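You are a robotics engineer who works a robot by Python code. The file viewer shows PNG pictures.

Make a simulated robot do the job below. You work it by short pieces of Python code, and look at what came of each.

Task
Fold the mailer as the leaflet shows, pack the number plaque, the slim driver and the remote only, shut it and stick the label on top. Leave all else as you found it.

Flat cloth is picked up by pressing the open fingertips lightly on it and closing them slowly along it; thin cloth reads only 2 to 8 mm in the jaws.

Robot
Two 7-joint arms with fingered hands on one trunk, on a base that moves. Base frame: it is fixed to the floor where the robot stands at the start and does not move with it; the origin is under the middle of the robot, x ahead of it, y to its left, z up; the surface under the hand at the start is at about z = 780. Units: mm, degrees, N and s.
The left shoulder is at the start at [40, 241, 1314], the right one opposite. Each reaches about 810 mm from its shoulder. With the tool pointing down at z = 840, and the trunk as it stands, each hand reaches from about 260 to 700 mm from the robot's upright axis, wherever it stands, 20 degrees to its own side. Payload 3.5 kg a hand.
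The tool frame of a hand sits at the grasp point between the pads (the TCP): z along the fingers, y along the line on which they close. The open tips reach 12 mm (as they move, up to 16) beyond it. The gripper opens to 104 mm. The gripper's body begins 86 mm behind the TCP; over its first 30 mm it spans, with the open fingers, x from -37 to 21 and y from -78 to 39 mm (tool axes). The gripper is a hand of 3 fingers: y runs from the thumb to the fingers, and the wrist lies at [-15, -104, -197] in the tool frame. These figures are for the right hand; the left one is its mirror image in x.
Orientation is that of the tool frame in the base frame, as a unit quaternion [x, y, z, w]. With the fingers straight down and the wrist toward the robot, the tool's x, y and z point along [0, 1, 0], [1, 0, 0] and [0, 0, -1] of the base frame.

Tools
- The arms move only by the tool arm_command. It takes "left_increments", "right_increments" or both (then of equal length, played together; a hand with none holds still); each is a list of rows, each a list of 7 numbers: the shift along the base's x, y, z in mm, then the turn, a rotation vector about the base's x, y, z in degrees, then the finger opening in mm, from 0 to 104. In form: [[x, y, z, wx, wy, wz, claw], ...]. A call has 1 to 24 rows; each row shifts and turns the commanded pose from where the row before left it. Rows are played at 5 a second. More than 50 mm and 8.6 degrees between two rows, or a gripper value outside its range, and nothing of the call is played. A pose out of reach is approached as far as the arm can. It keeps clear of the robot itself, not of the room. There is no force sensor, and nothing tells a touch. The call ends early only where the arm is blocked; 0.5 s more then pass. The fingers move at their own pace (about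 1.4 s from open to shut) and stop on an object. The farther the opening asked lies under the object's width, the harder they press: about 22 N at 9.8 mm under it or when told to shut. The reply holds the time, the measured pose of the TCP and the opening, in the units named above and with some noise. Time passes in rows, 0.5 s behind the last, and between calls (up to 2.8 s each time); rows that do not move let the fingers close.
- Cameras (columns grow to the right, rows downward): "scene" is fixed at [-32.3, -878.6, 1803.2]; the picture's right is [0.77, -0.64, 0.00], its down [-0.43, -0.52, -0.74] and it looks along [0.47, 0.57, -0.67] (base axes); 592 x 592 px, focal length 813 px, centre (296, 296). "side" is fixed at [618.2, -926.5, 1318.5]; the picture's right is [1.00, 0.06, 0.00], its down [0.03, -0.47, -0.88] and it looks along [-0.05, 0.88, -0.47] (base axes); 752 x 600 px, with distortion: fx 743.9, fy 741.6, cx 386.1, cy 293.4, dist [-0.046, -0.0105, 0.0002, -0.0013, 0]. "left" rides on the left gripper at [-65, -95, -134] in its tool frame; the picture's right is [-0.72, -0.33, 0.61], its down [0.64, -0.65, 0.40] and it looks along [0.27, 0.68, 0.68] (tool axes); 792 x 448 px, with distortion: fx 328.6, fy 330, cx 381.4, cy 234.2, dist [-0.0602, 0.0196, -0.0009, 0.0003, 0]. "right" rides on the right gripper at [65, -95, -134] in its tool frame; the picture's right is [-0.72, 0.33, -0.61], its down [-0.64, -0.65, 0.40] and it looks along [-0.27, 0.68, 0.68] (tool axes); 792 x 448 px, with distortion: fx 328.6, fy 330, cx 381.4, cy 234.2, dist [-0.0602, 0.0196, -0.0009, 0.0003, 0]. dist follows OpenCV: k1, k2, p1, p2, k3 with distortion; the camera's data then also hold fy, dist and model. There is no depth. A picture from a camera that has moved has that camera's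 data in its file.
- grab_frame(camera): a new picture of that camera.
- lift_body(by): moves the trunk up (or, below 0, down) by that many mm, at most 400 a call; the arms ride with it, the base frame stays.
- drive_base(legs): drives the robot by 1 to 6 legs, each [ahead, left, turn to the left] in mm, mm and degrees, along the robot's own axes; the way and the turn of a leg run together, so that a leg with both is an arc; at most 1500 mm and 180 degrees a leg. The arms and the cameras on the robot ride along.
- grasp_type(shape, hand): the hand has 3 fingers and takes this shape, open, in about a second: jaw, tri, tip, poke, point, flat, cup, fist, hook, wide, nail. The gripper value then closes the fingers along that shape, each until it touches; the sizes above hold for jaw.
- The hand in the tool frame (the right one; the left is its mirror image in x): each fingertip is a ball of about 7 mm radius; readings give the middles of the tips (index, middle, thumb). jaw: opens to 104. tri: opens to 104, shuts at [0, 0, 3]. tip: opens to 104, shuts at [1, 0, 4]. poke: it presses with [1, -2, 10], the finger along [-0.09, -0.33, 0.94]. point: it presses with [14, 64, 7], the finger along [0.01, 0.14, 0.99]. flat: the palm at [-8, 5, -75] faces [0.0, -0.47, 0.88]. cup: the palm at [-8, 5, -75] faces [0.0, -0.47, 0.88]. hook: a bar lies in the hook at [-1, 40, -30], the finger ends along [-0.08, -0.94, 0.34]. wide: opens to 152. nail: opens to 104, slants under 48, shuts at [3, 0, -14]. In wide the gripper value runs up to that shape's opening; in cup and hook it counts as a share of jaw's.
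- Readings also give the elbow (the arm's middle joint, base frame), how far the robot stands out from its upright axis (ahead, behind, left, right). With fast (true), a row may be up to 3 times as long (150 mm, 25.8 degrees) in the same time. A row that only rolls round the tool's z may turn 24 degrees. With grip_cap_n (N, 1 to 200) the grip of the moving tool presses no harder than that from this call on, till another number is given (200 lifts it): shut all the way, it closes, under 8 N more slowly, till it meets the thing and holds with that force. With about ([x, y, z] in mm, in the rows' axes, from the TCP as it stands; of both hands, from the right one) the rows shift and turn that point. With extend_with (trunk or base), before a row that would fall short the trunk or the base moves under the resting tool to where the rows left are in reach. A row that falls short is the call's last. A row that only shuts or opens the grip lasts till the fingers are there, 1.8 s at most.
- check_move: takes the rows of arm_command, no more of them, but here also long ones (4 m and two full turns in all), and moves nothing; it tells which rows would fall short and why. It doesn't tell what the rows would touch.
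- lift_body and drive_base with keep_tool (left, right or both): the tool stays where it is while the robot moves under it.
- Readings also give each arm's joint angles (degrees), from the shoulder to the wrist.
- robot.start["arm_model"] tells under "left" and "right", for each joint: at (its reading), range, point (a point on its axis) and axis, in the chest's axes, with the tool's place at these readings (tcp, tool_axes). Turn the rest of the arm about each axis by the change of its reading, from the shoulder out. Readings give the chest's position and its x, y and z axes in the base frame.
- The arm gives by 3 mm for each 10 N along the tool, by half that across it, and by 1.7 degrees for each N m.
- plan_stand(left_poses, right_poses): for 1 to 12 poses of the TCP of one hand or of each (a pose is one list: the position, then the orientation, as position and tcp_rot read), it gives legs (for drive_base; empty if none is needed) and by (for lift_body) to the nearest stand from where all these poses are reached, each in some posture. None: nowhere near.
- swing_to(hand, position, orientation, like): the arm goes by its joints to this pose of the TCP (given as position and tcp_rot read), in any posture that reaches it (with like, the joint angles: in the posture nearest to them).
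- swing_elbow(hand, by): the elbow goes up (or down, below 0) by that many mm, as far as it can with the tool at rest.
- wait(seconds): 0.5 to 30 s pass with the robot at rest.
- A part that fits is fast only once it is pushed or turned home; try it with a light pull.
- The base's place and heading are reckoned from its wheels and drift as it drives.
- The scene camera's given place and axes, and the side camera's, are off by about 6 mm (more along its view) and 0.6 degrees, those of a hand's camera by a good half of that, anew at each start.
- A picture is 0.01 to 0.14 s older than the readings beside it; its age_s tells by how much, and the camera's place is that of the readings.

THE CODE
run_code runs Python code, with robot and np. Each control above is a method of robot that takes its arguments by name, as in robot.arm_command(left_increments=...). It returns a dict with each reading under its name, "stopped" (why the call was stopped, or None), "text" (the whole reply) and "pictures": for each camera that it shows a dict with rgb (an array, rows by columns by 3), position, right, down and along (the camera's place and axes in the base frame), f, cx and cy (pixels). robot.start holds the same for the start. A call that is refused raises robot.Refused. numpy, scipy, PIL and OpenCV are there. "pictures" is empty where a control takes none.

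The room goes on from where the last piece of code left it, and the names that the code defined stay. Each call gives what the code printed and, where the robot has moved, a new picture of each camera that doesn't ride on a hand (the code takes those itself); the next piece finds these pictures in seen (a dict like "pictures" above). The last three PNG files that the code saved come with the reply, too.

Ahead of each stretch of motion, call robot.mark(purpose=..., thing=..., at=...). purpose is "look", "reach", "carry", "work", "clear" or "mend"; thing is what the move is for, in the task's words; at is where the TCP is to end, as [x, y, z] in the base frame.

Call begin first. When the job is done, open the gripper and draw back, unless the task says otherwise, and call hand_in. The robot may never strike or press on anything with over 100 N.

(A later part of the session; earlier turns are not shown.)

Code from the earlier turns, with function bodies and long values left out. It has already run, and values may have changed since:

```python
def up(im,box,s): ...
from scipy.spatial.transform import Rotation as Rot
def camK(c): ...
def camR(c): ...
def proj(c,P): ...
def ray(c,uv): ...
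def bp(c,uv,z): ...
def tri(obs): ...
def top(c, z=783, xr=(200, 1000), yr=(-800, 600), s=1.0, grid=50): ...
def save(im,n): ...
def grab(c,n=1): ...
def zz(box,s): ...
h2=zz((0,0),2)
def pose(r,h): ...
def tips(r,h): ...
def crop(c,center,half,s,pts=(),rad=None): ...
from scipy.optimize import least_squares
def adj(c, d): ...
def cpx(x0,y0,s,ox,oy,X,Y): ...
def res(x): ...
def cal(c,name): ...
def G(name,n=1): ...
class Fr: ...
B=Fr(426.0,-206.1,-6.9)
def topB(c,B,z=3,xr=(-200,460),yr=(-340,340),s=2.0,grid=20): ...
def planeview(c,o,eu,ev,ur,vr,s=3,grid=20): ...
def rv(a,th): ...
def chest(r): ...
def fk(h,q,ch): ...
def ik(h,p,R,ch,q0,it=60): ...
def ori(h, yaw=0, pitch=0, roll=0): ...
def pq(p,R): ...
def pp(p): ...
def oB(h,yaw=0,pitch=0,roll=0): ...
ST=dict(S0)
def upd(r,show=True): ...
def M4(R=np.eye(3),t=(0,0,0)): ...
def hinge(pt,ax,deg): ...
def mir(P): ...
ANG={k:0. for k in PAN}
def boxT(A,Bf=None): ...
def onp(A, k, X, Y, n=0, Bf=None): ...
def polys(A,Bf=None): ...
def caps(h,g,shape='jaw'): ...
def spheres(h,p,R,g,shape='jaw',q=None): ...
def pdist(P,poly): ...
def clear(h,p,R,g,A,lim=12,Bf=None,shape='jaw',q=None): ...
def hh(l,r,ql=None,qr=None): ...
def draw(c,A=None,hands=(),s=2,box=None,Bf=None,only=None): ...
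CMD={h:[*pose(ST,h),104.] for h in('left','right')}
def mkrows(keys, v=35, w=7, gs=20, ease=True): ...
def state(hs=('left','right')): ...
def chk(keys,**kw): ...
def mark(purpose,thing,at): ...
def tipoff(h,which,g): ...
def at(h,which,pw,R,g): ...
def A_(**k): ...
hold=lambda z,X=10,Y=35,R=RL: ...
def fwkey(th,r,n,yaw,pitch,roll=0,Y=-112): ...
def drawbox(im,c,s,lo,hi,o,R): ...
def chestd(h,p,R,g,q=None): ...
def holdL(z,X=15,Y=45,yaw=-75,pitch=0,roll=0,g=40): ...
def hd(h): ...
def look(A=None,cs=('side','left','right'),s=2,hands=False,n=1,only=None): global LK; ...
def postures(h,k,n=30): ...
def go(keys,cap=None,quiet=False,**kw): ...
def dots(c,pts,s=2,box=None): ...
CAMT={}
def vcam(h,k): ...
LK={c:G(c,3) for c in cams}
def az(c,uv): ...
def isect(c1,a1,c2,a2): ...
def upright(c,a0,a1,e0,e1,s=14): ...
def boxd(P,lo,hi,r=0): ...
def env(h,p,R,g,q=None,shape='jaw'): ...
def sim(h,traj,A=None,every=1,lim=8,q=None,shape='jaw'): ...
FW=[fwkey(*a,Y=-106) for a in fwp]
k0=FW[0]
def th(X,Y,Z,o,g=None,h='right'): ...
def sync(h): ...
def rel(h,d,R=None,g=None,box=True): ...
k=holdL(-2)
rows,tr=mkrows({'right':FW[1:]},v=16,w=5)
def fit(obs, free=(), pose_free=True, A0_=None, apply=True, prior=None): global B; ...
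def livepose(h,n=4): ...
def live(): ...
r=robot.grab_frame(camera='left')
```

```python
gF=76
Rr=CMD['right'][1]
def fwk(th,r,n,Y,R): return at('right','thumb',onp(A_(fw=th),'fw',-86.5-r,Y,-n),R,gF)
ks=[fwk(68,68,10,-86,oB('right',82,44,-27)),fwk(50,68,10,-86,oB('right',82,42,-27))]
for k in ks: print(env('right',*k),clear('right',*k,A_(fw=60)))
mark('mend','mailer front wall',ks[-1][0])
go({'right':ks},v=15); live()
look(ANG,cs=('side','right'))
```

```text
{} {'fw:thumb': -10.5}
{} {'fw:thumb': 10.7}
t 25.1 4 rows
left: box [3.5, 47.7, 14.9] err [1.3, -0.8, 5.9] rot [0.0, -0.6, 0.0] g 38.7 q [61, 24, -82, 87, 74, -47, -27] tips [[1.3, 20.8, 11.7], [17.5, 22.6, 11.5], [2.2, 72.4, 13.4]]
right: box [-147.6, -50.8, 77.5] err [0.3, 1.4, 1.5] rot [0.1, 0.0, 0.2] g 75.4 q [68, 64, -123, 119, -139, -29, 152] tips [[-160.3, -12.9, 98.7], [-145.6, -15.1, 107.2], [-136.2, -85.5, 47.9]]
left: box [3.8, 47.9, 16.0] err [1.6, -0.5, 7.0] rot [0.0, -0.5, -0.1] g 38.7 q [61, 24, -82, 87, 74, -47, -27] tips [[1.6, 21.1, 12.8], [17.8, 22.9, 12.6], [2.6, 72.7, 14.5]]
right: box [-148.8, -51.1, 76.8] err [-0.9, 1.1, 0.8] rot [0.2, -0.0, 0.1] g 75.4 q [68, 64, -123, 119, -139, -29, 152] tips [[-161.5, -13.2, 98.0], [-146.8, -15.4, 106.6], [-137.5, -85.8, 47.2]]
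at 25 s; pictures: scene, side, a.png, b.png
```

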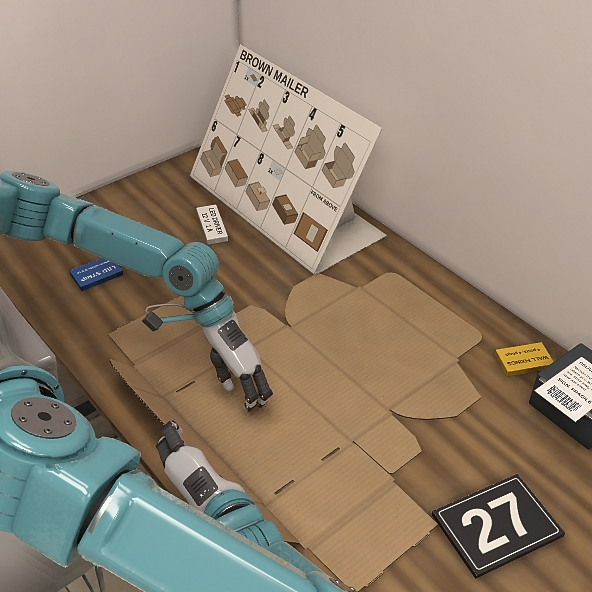

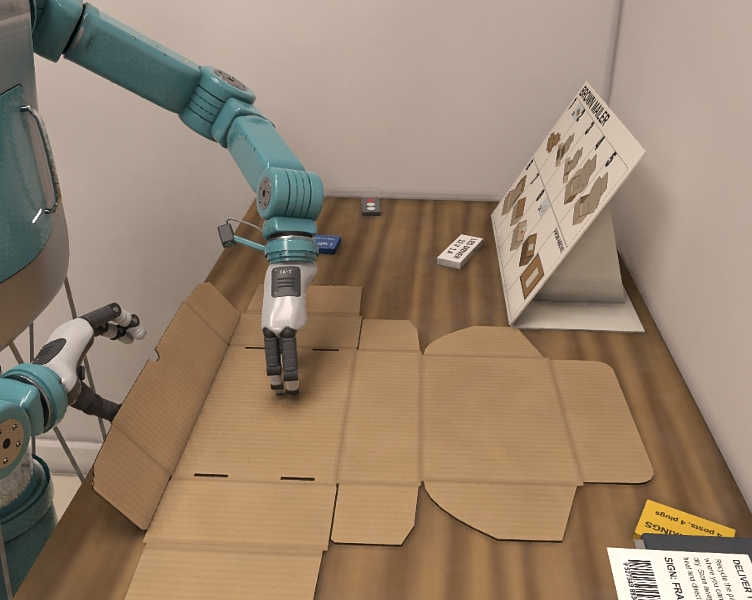

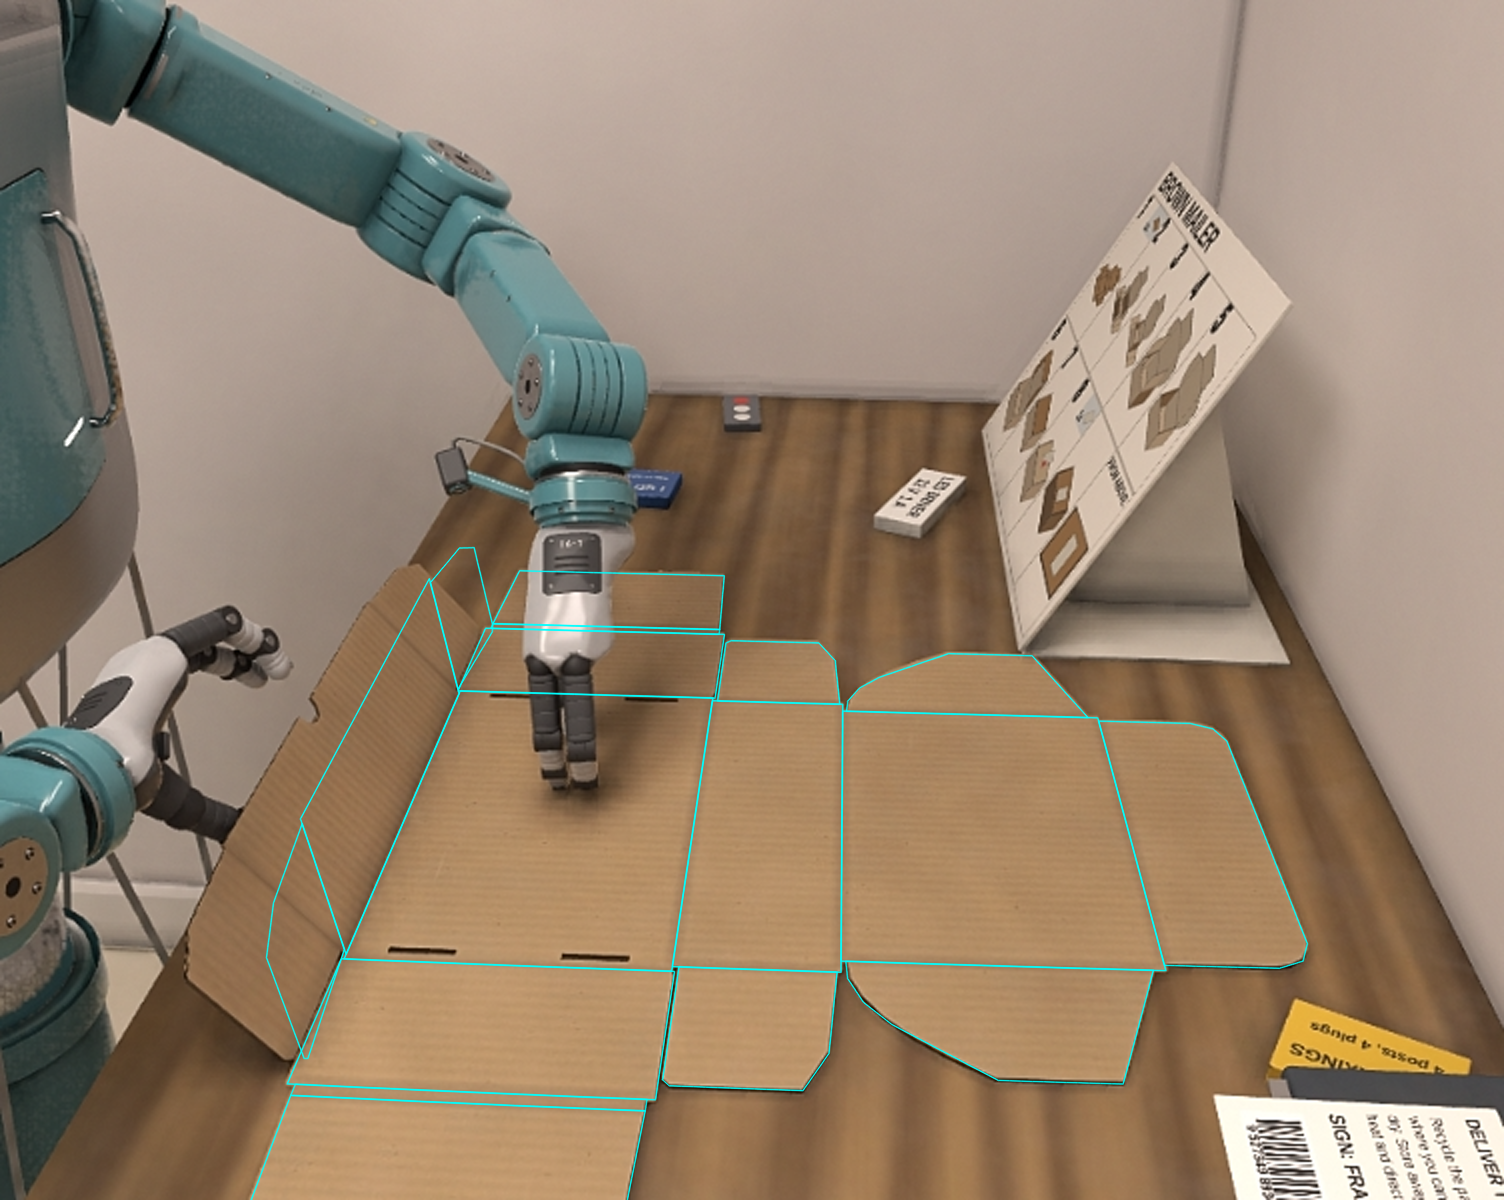

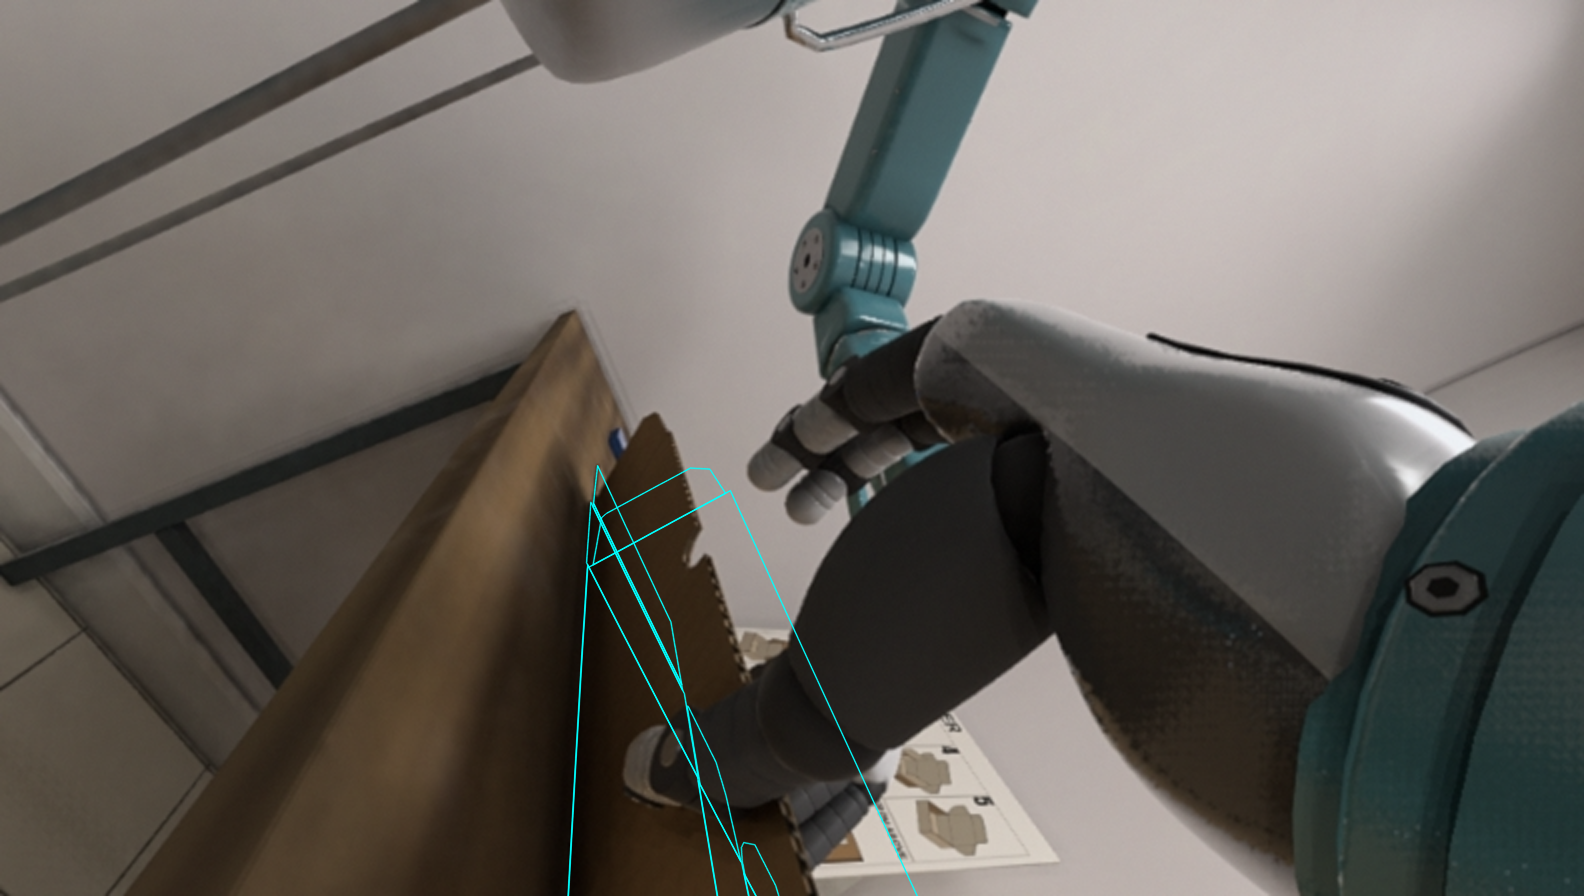

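```python
ANG.update(fw=55,efr=0,efl=0)
fit([('side','efr',-157,-212.5,0,h2(186,977)),('side','efr',-169,-188,0,h2(189,936)),('side','efl',-169,188,0,h2(396,570)),('side','efl',-157,212.5,0,h2(417,565)),('side','fw',-175.5,130.5,0,h2(366,603)),('side','fw',-175.5,-130.5,0,h2(222,850)),('right','fw',-175.5,12,0,h2(700,535)),('right','fw',-175.5,-12,0,h2(708,556))],['fw','efr','efl'],pose_free=False)
print(clear('right',*CMD['right'],ANG))
save(draw(LK['right'],ANG,[hd('right')],5,(260,180,480,448),only=['fw']),'a.png')
save(draw(LK['right'],None,[],5,(260,180,480,448)),'b.png')
```

```text
pose [444.9, -211.7, 1.0] {'fw': 52.2, 'efr': -0.1, 'efl': -0.8} res [0.8, 4.5, 0.6, 0.3, 1.3, 3.1, 4.5, 0.5]
{'fw:thumb': -1.0}
at 25 s; pictures: a.png, b.png
```

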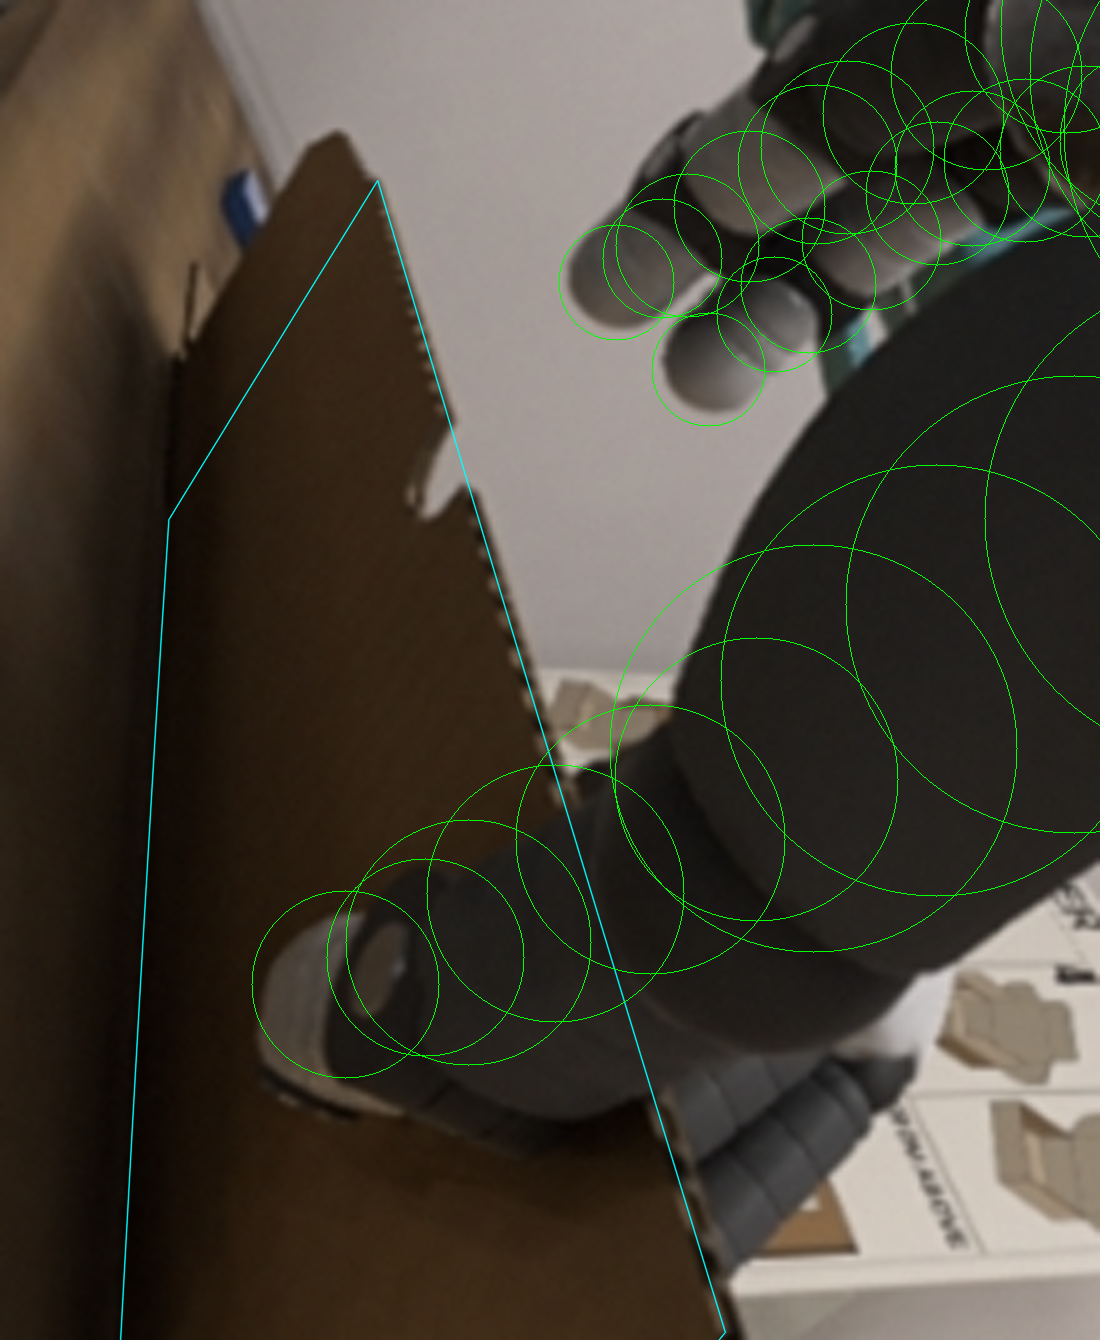

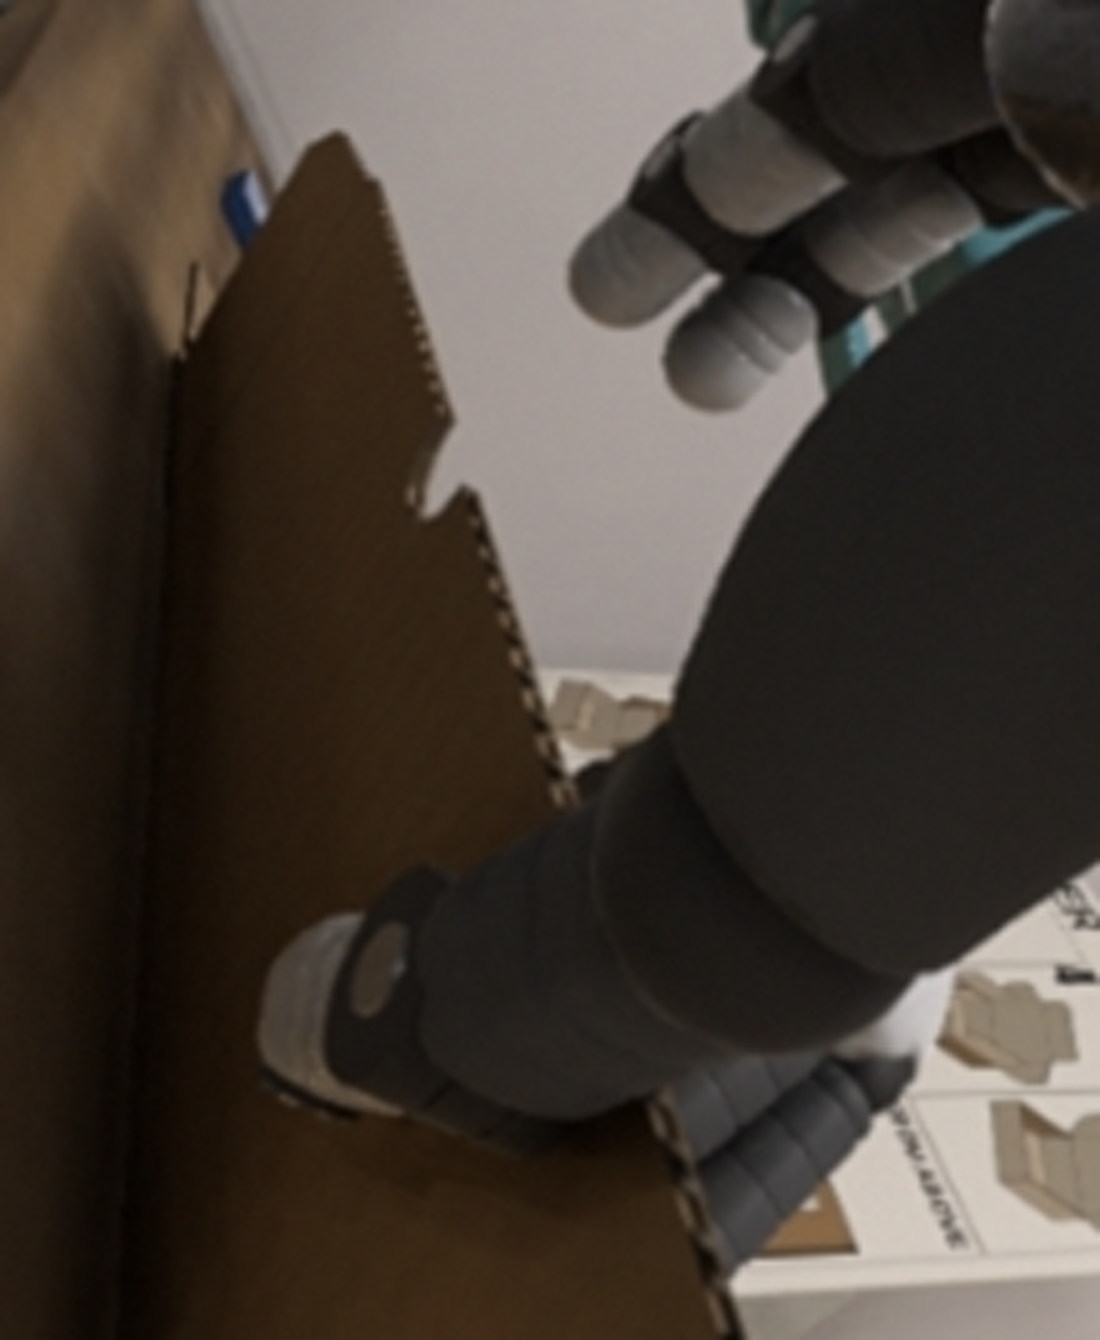

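```python
ks=[fwk(36,70,11,-86,oB('right',82,42,-30)),fwk(24,72,13,-86,oB('right',82,42,-33))]
for k in ks: print(env('right',*k),clear('right',*k,A_(fw=36)))
mark('mend','mailer front wall',ks[-1][0])
go({'right':ks},v=15)
look(A_(fw=40),cs=('side','right'),only=['fw','efl','efr'])
```

```text
{} {'fw:thumb': -7.3}
{} {'fw:thumb': 9.2, 'table:thumb': 10.9}
t 26.4 4 rows
left: box [3.5, 47.7, 14.9] err [1.3, -0.8, 5.9] rot [0.0, -0.6, 0.0] g 38.7 q [61, 24, -82, 87, 74, -47, -27] tips [[1.3, 20.8, 11.7], [17.5, 22.6, 11.5], [2.2, 72.4, 13.4]]
right: box [-172.6, -49.7, 48.3] err [-2.1, 2.0, 2.3] rot [0.3, 0.2, 0.2] g 74.3 q [58, 62, -120, 117, -137, -32, 138] tips [[-187.3, -11.6, 67.7], [-173.6, -13.7, 77.7], [-158.5, -83.8, 21.4]]
at 26 s; pictures: scene, side, a.png, b.png
```

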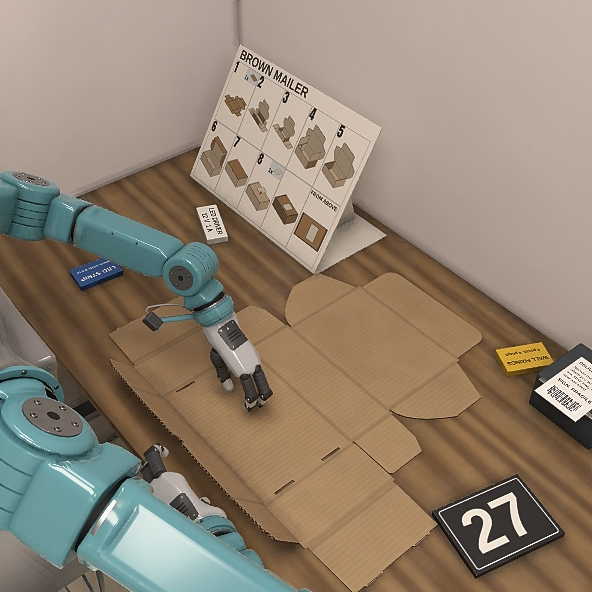

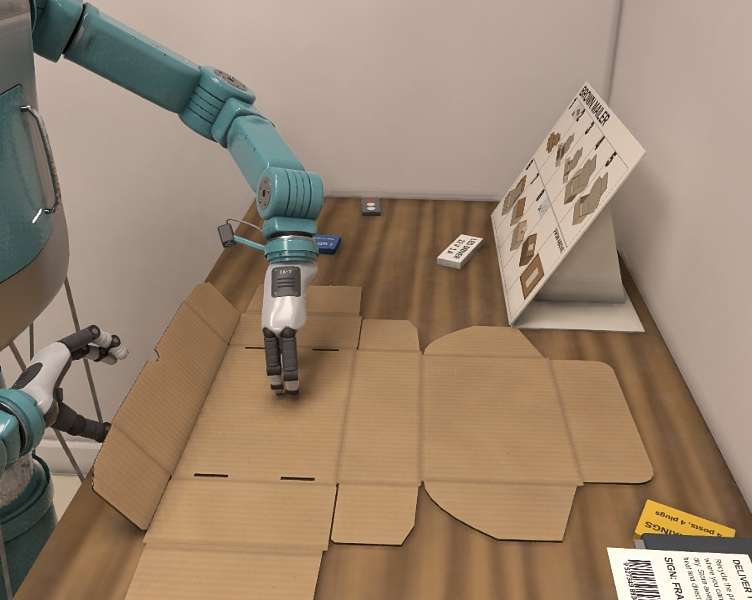

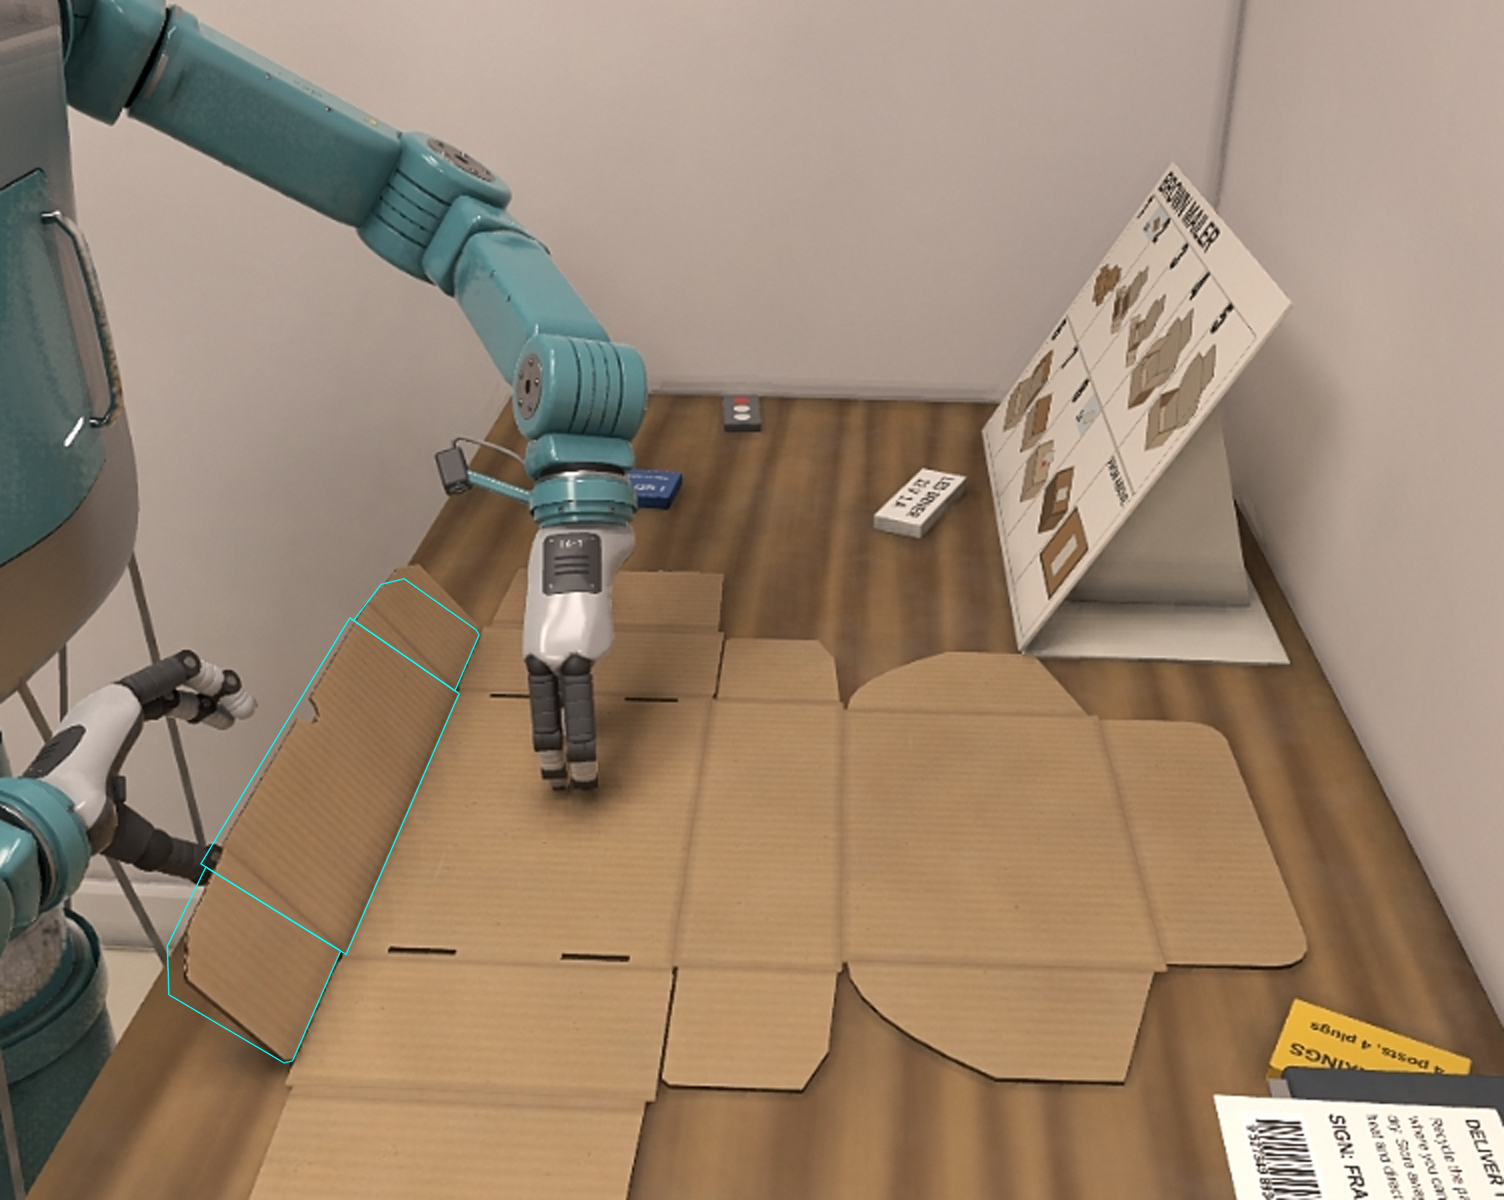

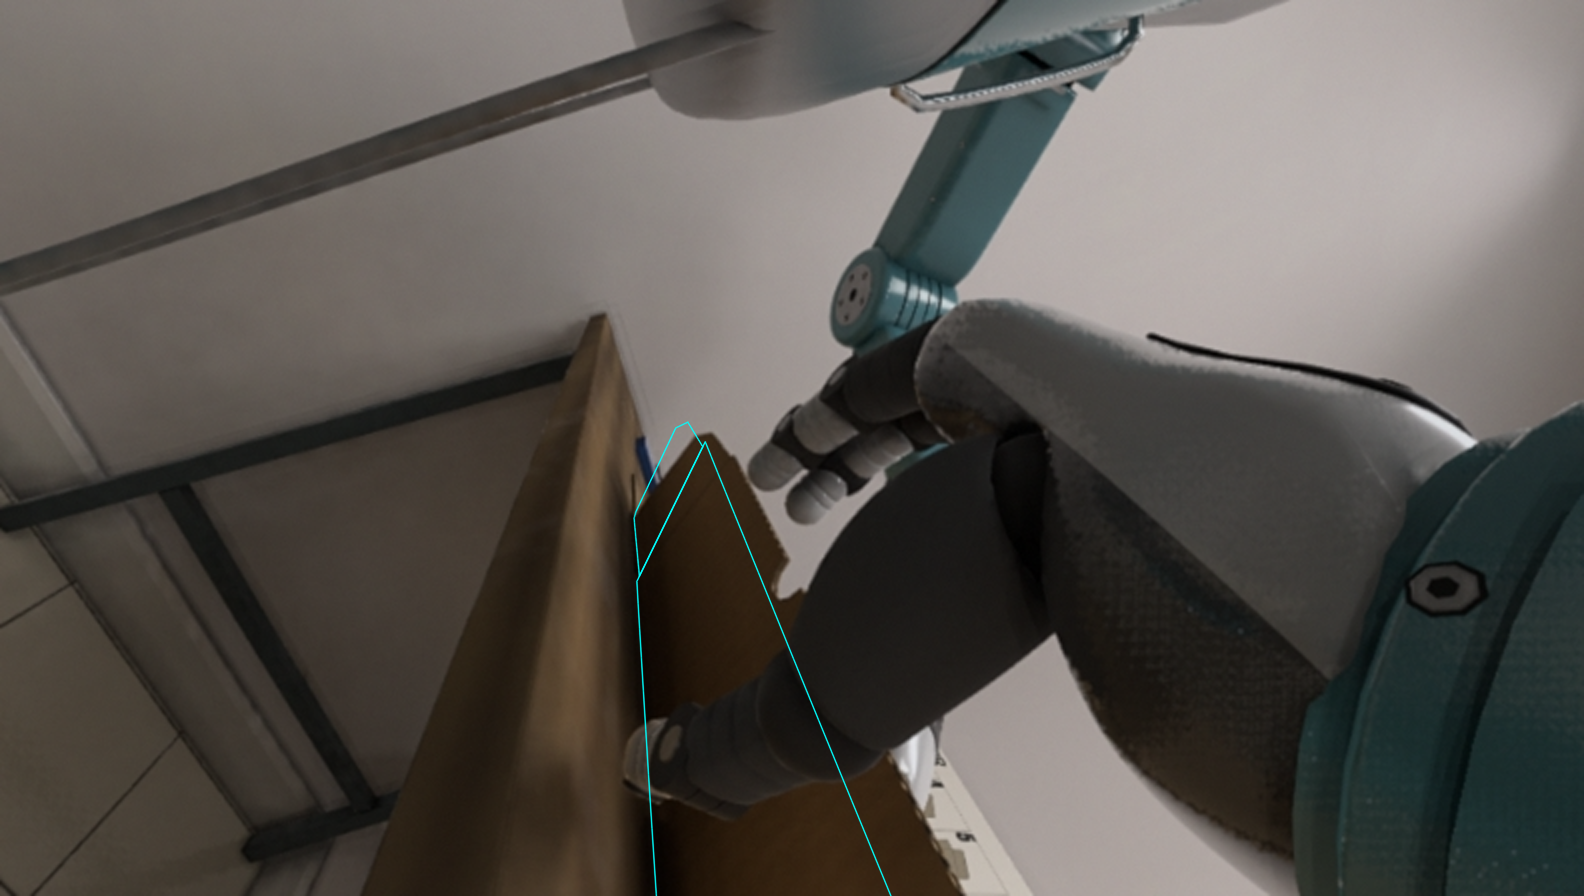

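```python
ANG.update(fw=52,efr=0,efl=0)
Lk=[holdL(14,6,42,-84,0,0,50),holdL(22,20,-5,-88,0,0,95),holdL(14,30,-42,-90,0,0,104),holdL(3,30,-45,-90,0,0,104),holdL(-3.5,30,-45,-90,0,0,104)]
R1=oB('right',82,42,-30)
Rk=[fwk(27,72,13,-84,oB('right',82,42,-33)),fwk(34,71,12,-78,oB('right',82,42,-32)),fwk(42,70,11,-72,R1),fwk(46,70,11,-70,R1),fwk(47,70,11,-70,R1)]
FW2=[fwk(t,70,10,-70,oB('right',82,p,r)) for t,p,r in[(70,42,-28),(90,41,-27),(110,40,-26),(128,38,-25)]]
for t,k in zip((70,90,110,128),FW2): print(env('right',*k),clear('right',*k,A_(fw=t)),hh(Lk[-1],k))
print(clear('left',*Lk[-2],A_(fw=145)))
mark('mend','mailer base, held down',Lk[-1][0])
go({'left':Lk,'right':Rk},v=[15,35,35,12,4],gs=18)
print(ST['left_fingertips'])
chk({'right':FW2},v=15);
```

```text
{} {'fw:thumb': 0.3} (82.5, 'cam', 'middle')
{} {'fw:thumb': 0.4} (59.9, 'cam', 'middle')
{} {'fw:thumb': 0.5} (40.5, 'cam', 'middle')
{} {'fw:thumb': 0.5} (30.8, 'cam', 'middle')
{'base:thumb': 0.7, 'base:index': 0.7, 'base:middle': -0.3, 'table:thumb': 3.7, 'table:index': 3.7, 'table:middle': 2.7}
t 28.6 9 rows
left: box [29.2, -46.7, 12.4] err [-0.8, -1.7, 4.9] rot [-1.3, -0.7, 0.2] g 98.2 q [63, 4, -79, 61, 82, -50, -44] tips [[23.2, -104.7, 10.7], [40.4, -104.0, 9.8], [28.9, 14.1, 8.2]]
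right: box [-152.8, -34.8, 74.1] err [1.0, 1.2, 0.9] rot [0.2, -0.1, 0.1] g 74.3 q [63, 62, -119, 120, -135, -27, 143] tips [[-166.6, 3.2, 94.3], [-152.4, 1.0, 103.7], [-140.0, -68.8, 46.4]]
[[-6.2, 58.0, 2.9], [11.0, 57.3, 4.0], [-0.1, -60.8, 2.9]]
8 rows; every row is in reach
right fingertips at the last pose, as now bent (base frame): [[375.0, -207.0, 890.0], [391.0, -209.0, 897.0], [396.0, -282.0, 842.0]]
at 29 s; pictures: scene, side
```

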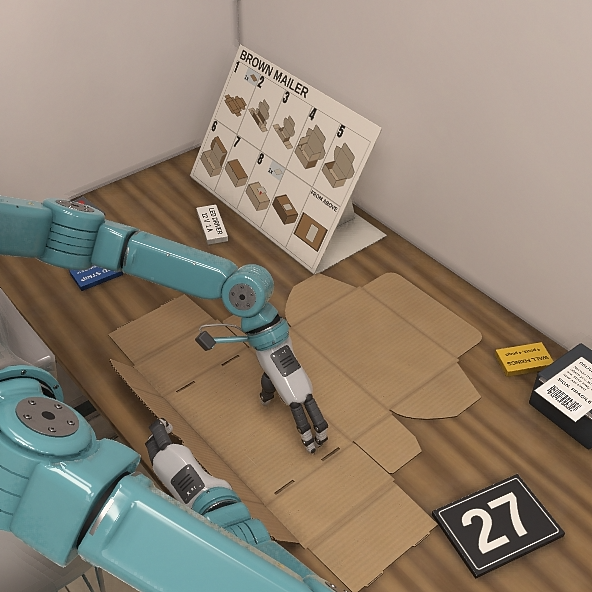

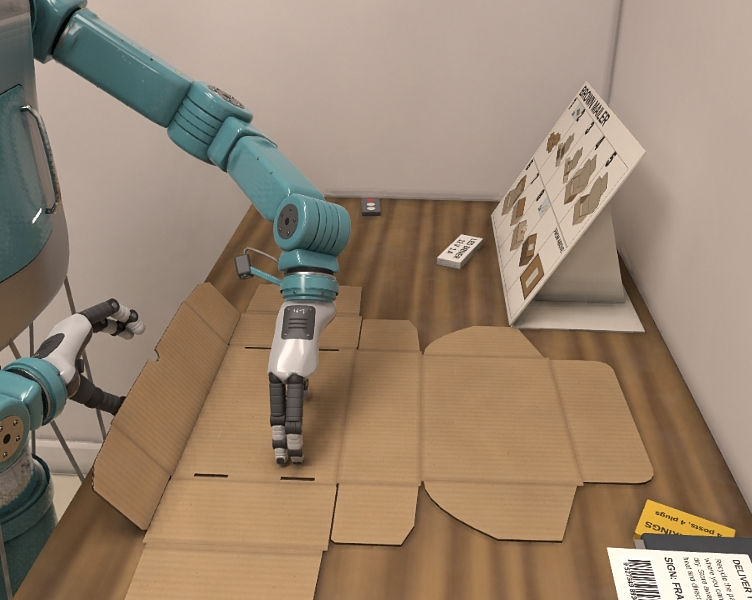

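```python
mark('work','mailer front wall',FW2[-1][0])
go({'right':FW2},v=15)
look(A_(fw=128),cs=('side','left'))
```

```text
t 30.7 8 rows
left: box [32.3, -47.1, 12.7] err [2.3, -2.1, 5.2] rot [-1.4, -0.6, 0.3] g 93.8 q [63, 3, -79, 60, 82, -50, -44] tips [[26.4, -105.2, 11.1], [44.7, -109.4, 10.2], [30.9, 10.3, 10.3]]
right: box [-62.5, -32.5, 92.2] err [-3.4, 1.7, 2.2] rot [0.3, 0.5, 0.0] g 76.0 q [80, 55, -123, 112, -134, -24, 164] tips [[-72.8, 6.9, 111.8], [-57.8, 4.6, 119.8], [-54.1, -66.1, 65.5]]
at 32 s; pictures: scene, side, a.png, b.png
```

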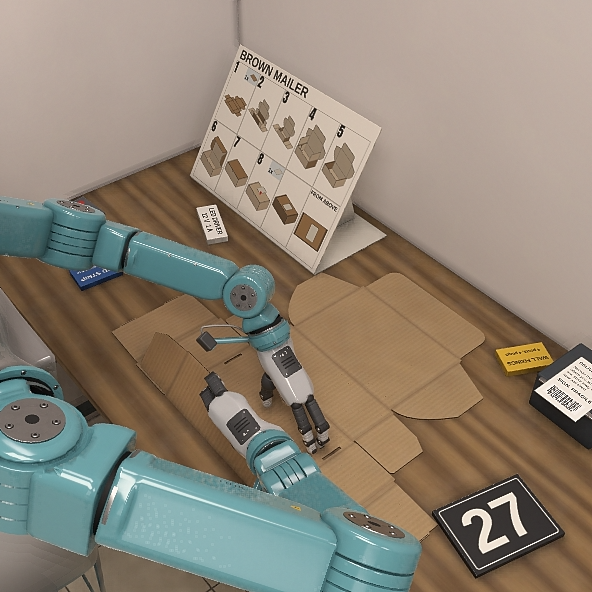

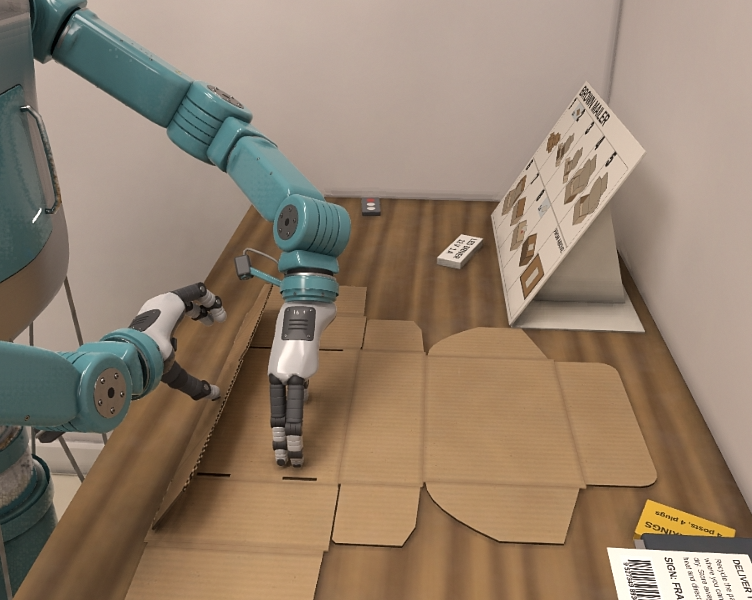

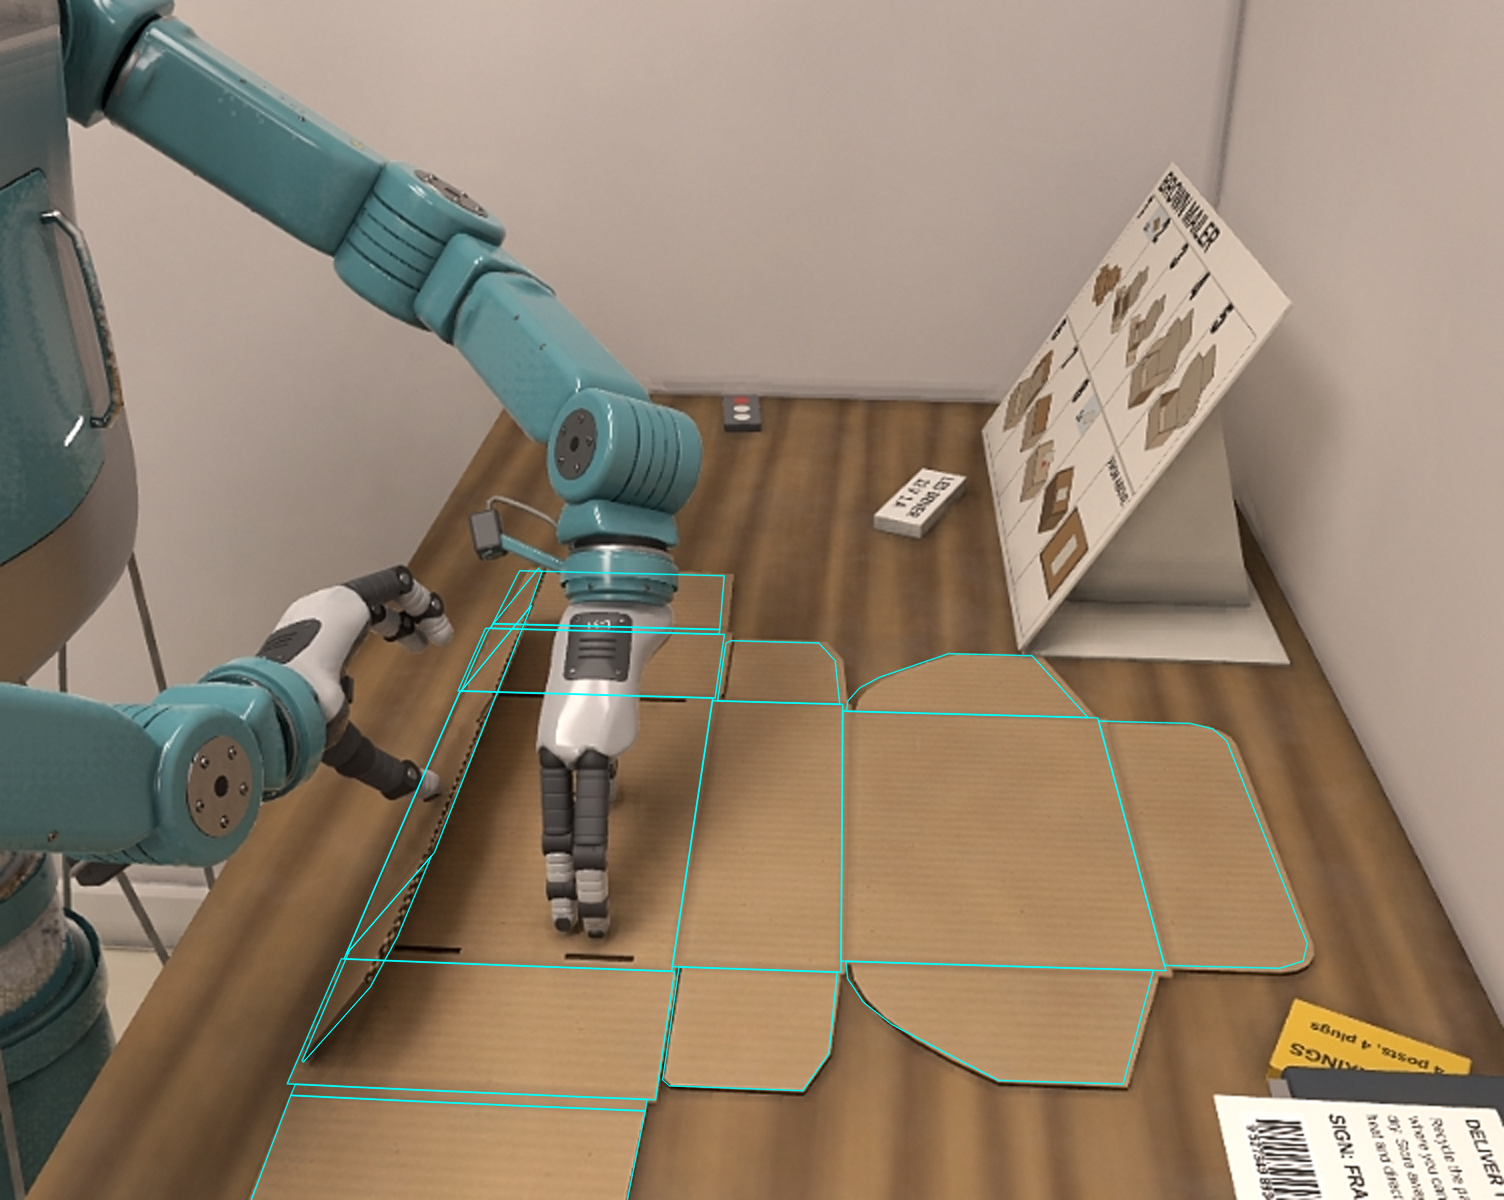

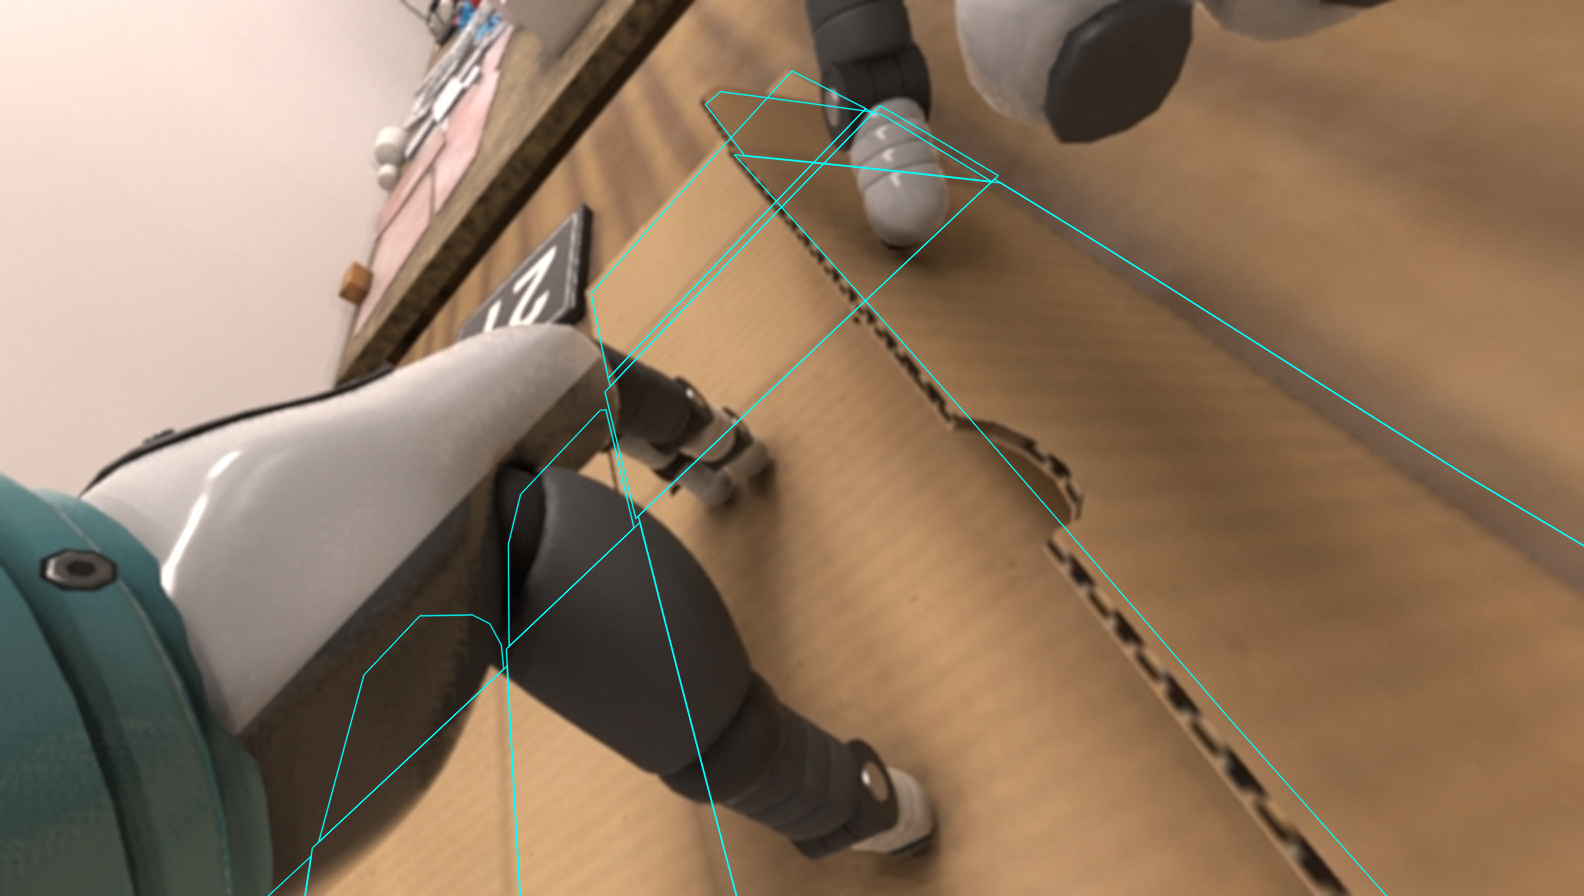

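```python
ANG['fw']=125
fit([('side','base',-28.4,-127.4,1.5,h2(461,950)),('side','base',28.4,-127.4,1.5,h2(565,956)),('side','base',63.6,-127.4,1.5,h2(633,959)),
('side','dr',309.5,-202,1.5,h2(1129,1085)),('side','dr',250,-202,1.5,h2(999,1081)),('side','dl',309.5,202,1.5,h2(1043,657)),('side','dl',250,202,1.5,h2(955,654)),('side','il',81,314.5,1.5,h2(733,575)),
('side','efr',-157,-212.5,0,h2(367,983)),('side','efl',-169,188,0,h2(541,570)),('left','fw',-175.5,-12,0,h2(953,422)),('left','fw',-175.5,12,0,h2(1055,540))],['fw'])
Rr=CMD['right'][1]
ks=[fwk(105,70,10,-72,oB('right',82,39,-26)),fwk(80,70,11,-76,oB('right',82,39,-26))]
mark('work','mailer front wall',ks[-1][0])
go({'right':ks},v=22)
look(A_(fw=90),cs=('side','left'),only=['fw','efl','efr','base'])
```

```text
pose [448.7, -212.1, 0.4] {'fw': 126.3} res [1.3, 1.0, 0.5, 1.1, 1.7, 1.4, 0.8, 0.4, 1.4, 2.7, 2.5, 1.4]
t 33.9 4 rows
left: box [26.6, -46.5, 14.1] err [-0.1, -2.2, 6.6] rot [-1.3, -0.6, 0.2] g 90.6 q [63, 3, -79, 60, 82, -50, -44] tips [[21.2, -104.6, 12.4], [38.8, -104.9, 11.3], [25.2, 9.0, 11.8]]
right: box [-118.6, -38.5, 94.9] err [-0.6, 2.2, -1.1] rot [0.3, 0.1, 0.2] g 75.3 q [73, 62, -121, 121, -132, -22, 152] tips [[-129.9, 0.5, 114.7], [-115.1, -1.7, 123.0], [-109.5, -73.2, 66.7]]
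at 35 s; pictures: scene, side, a.png, b.png
```

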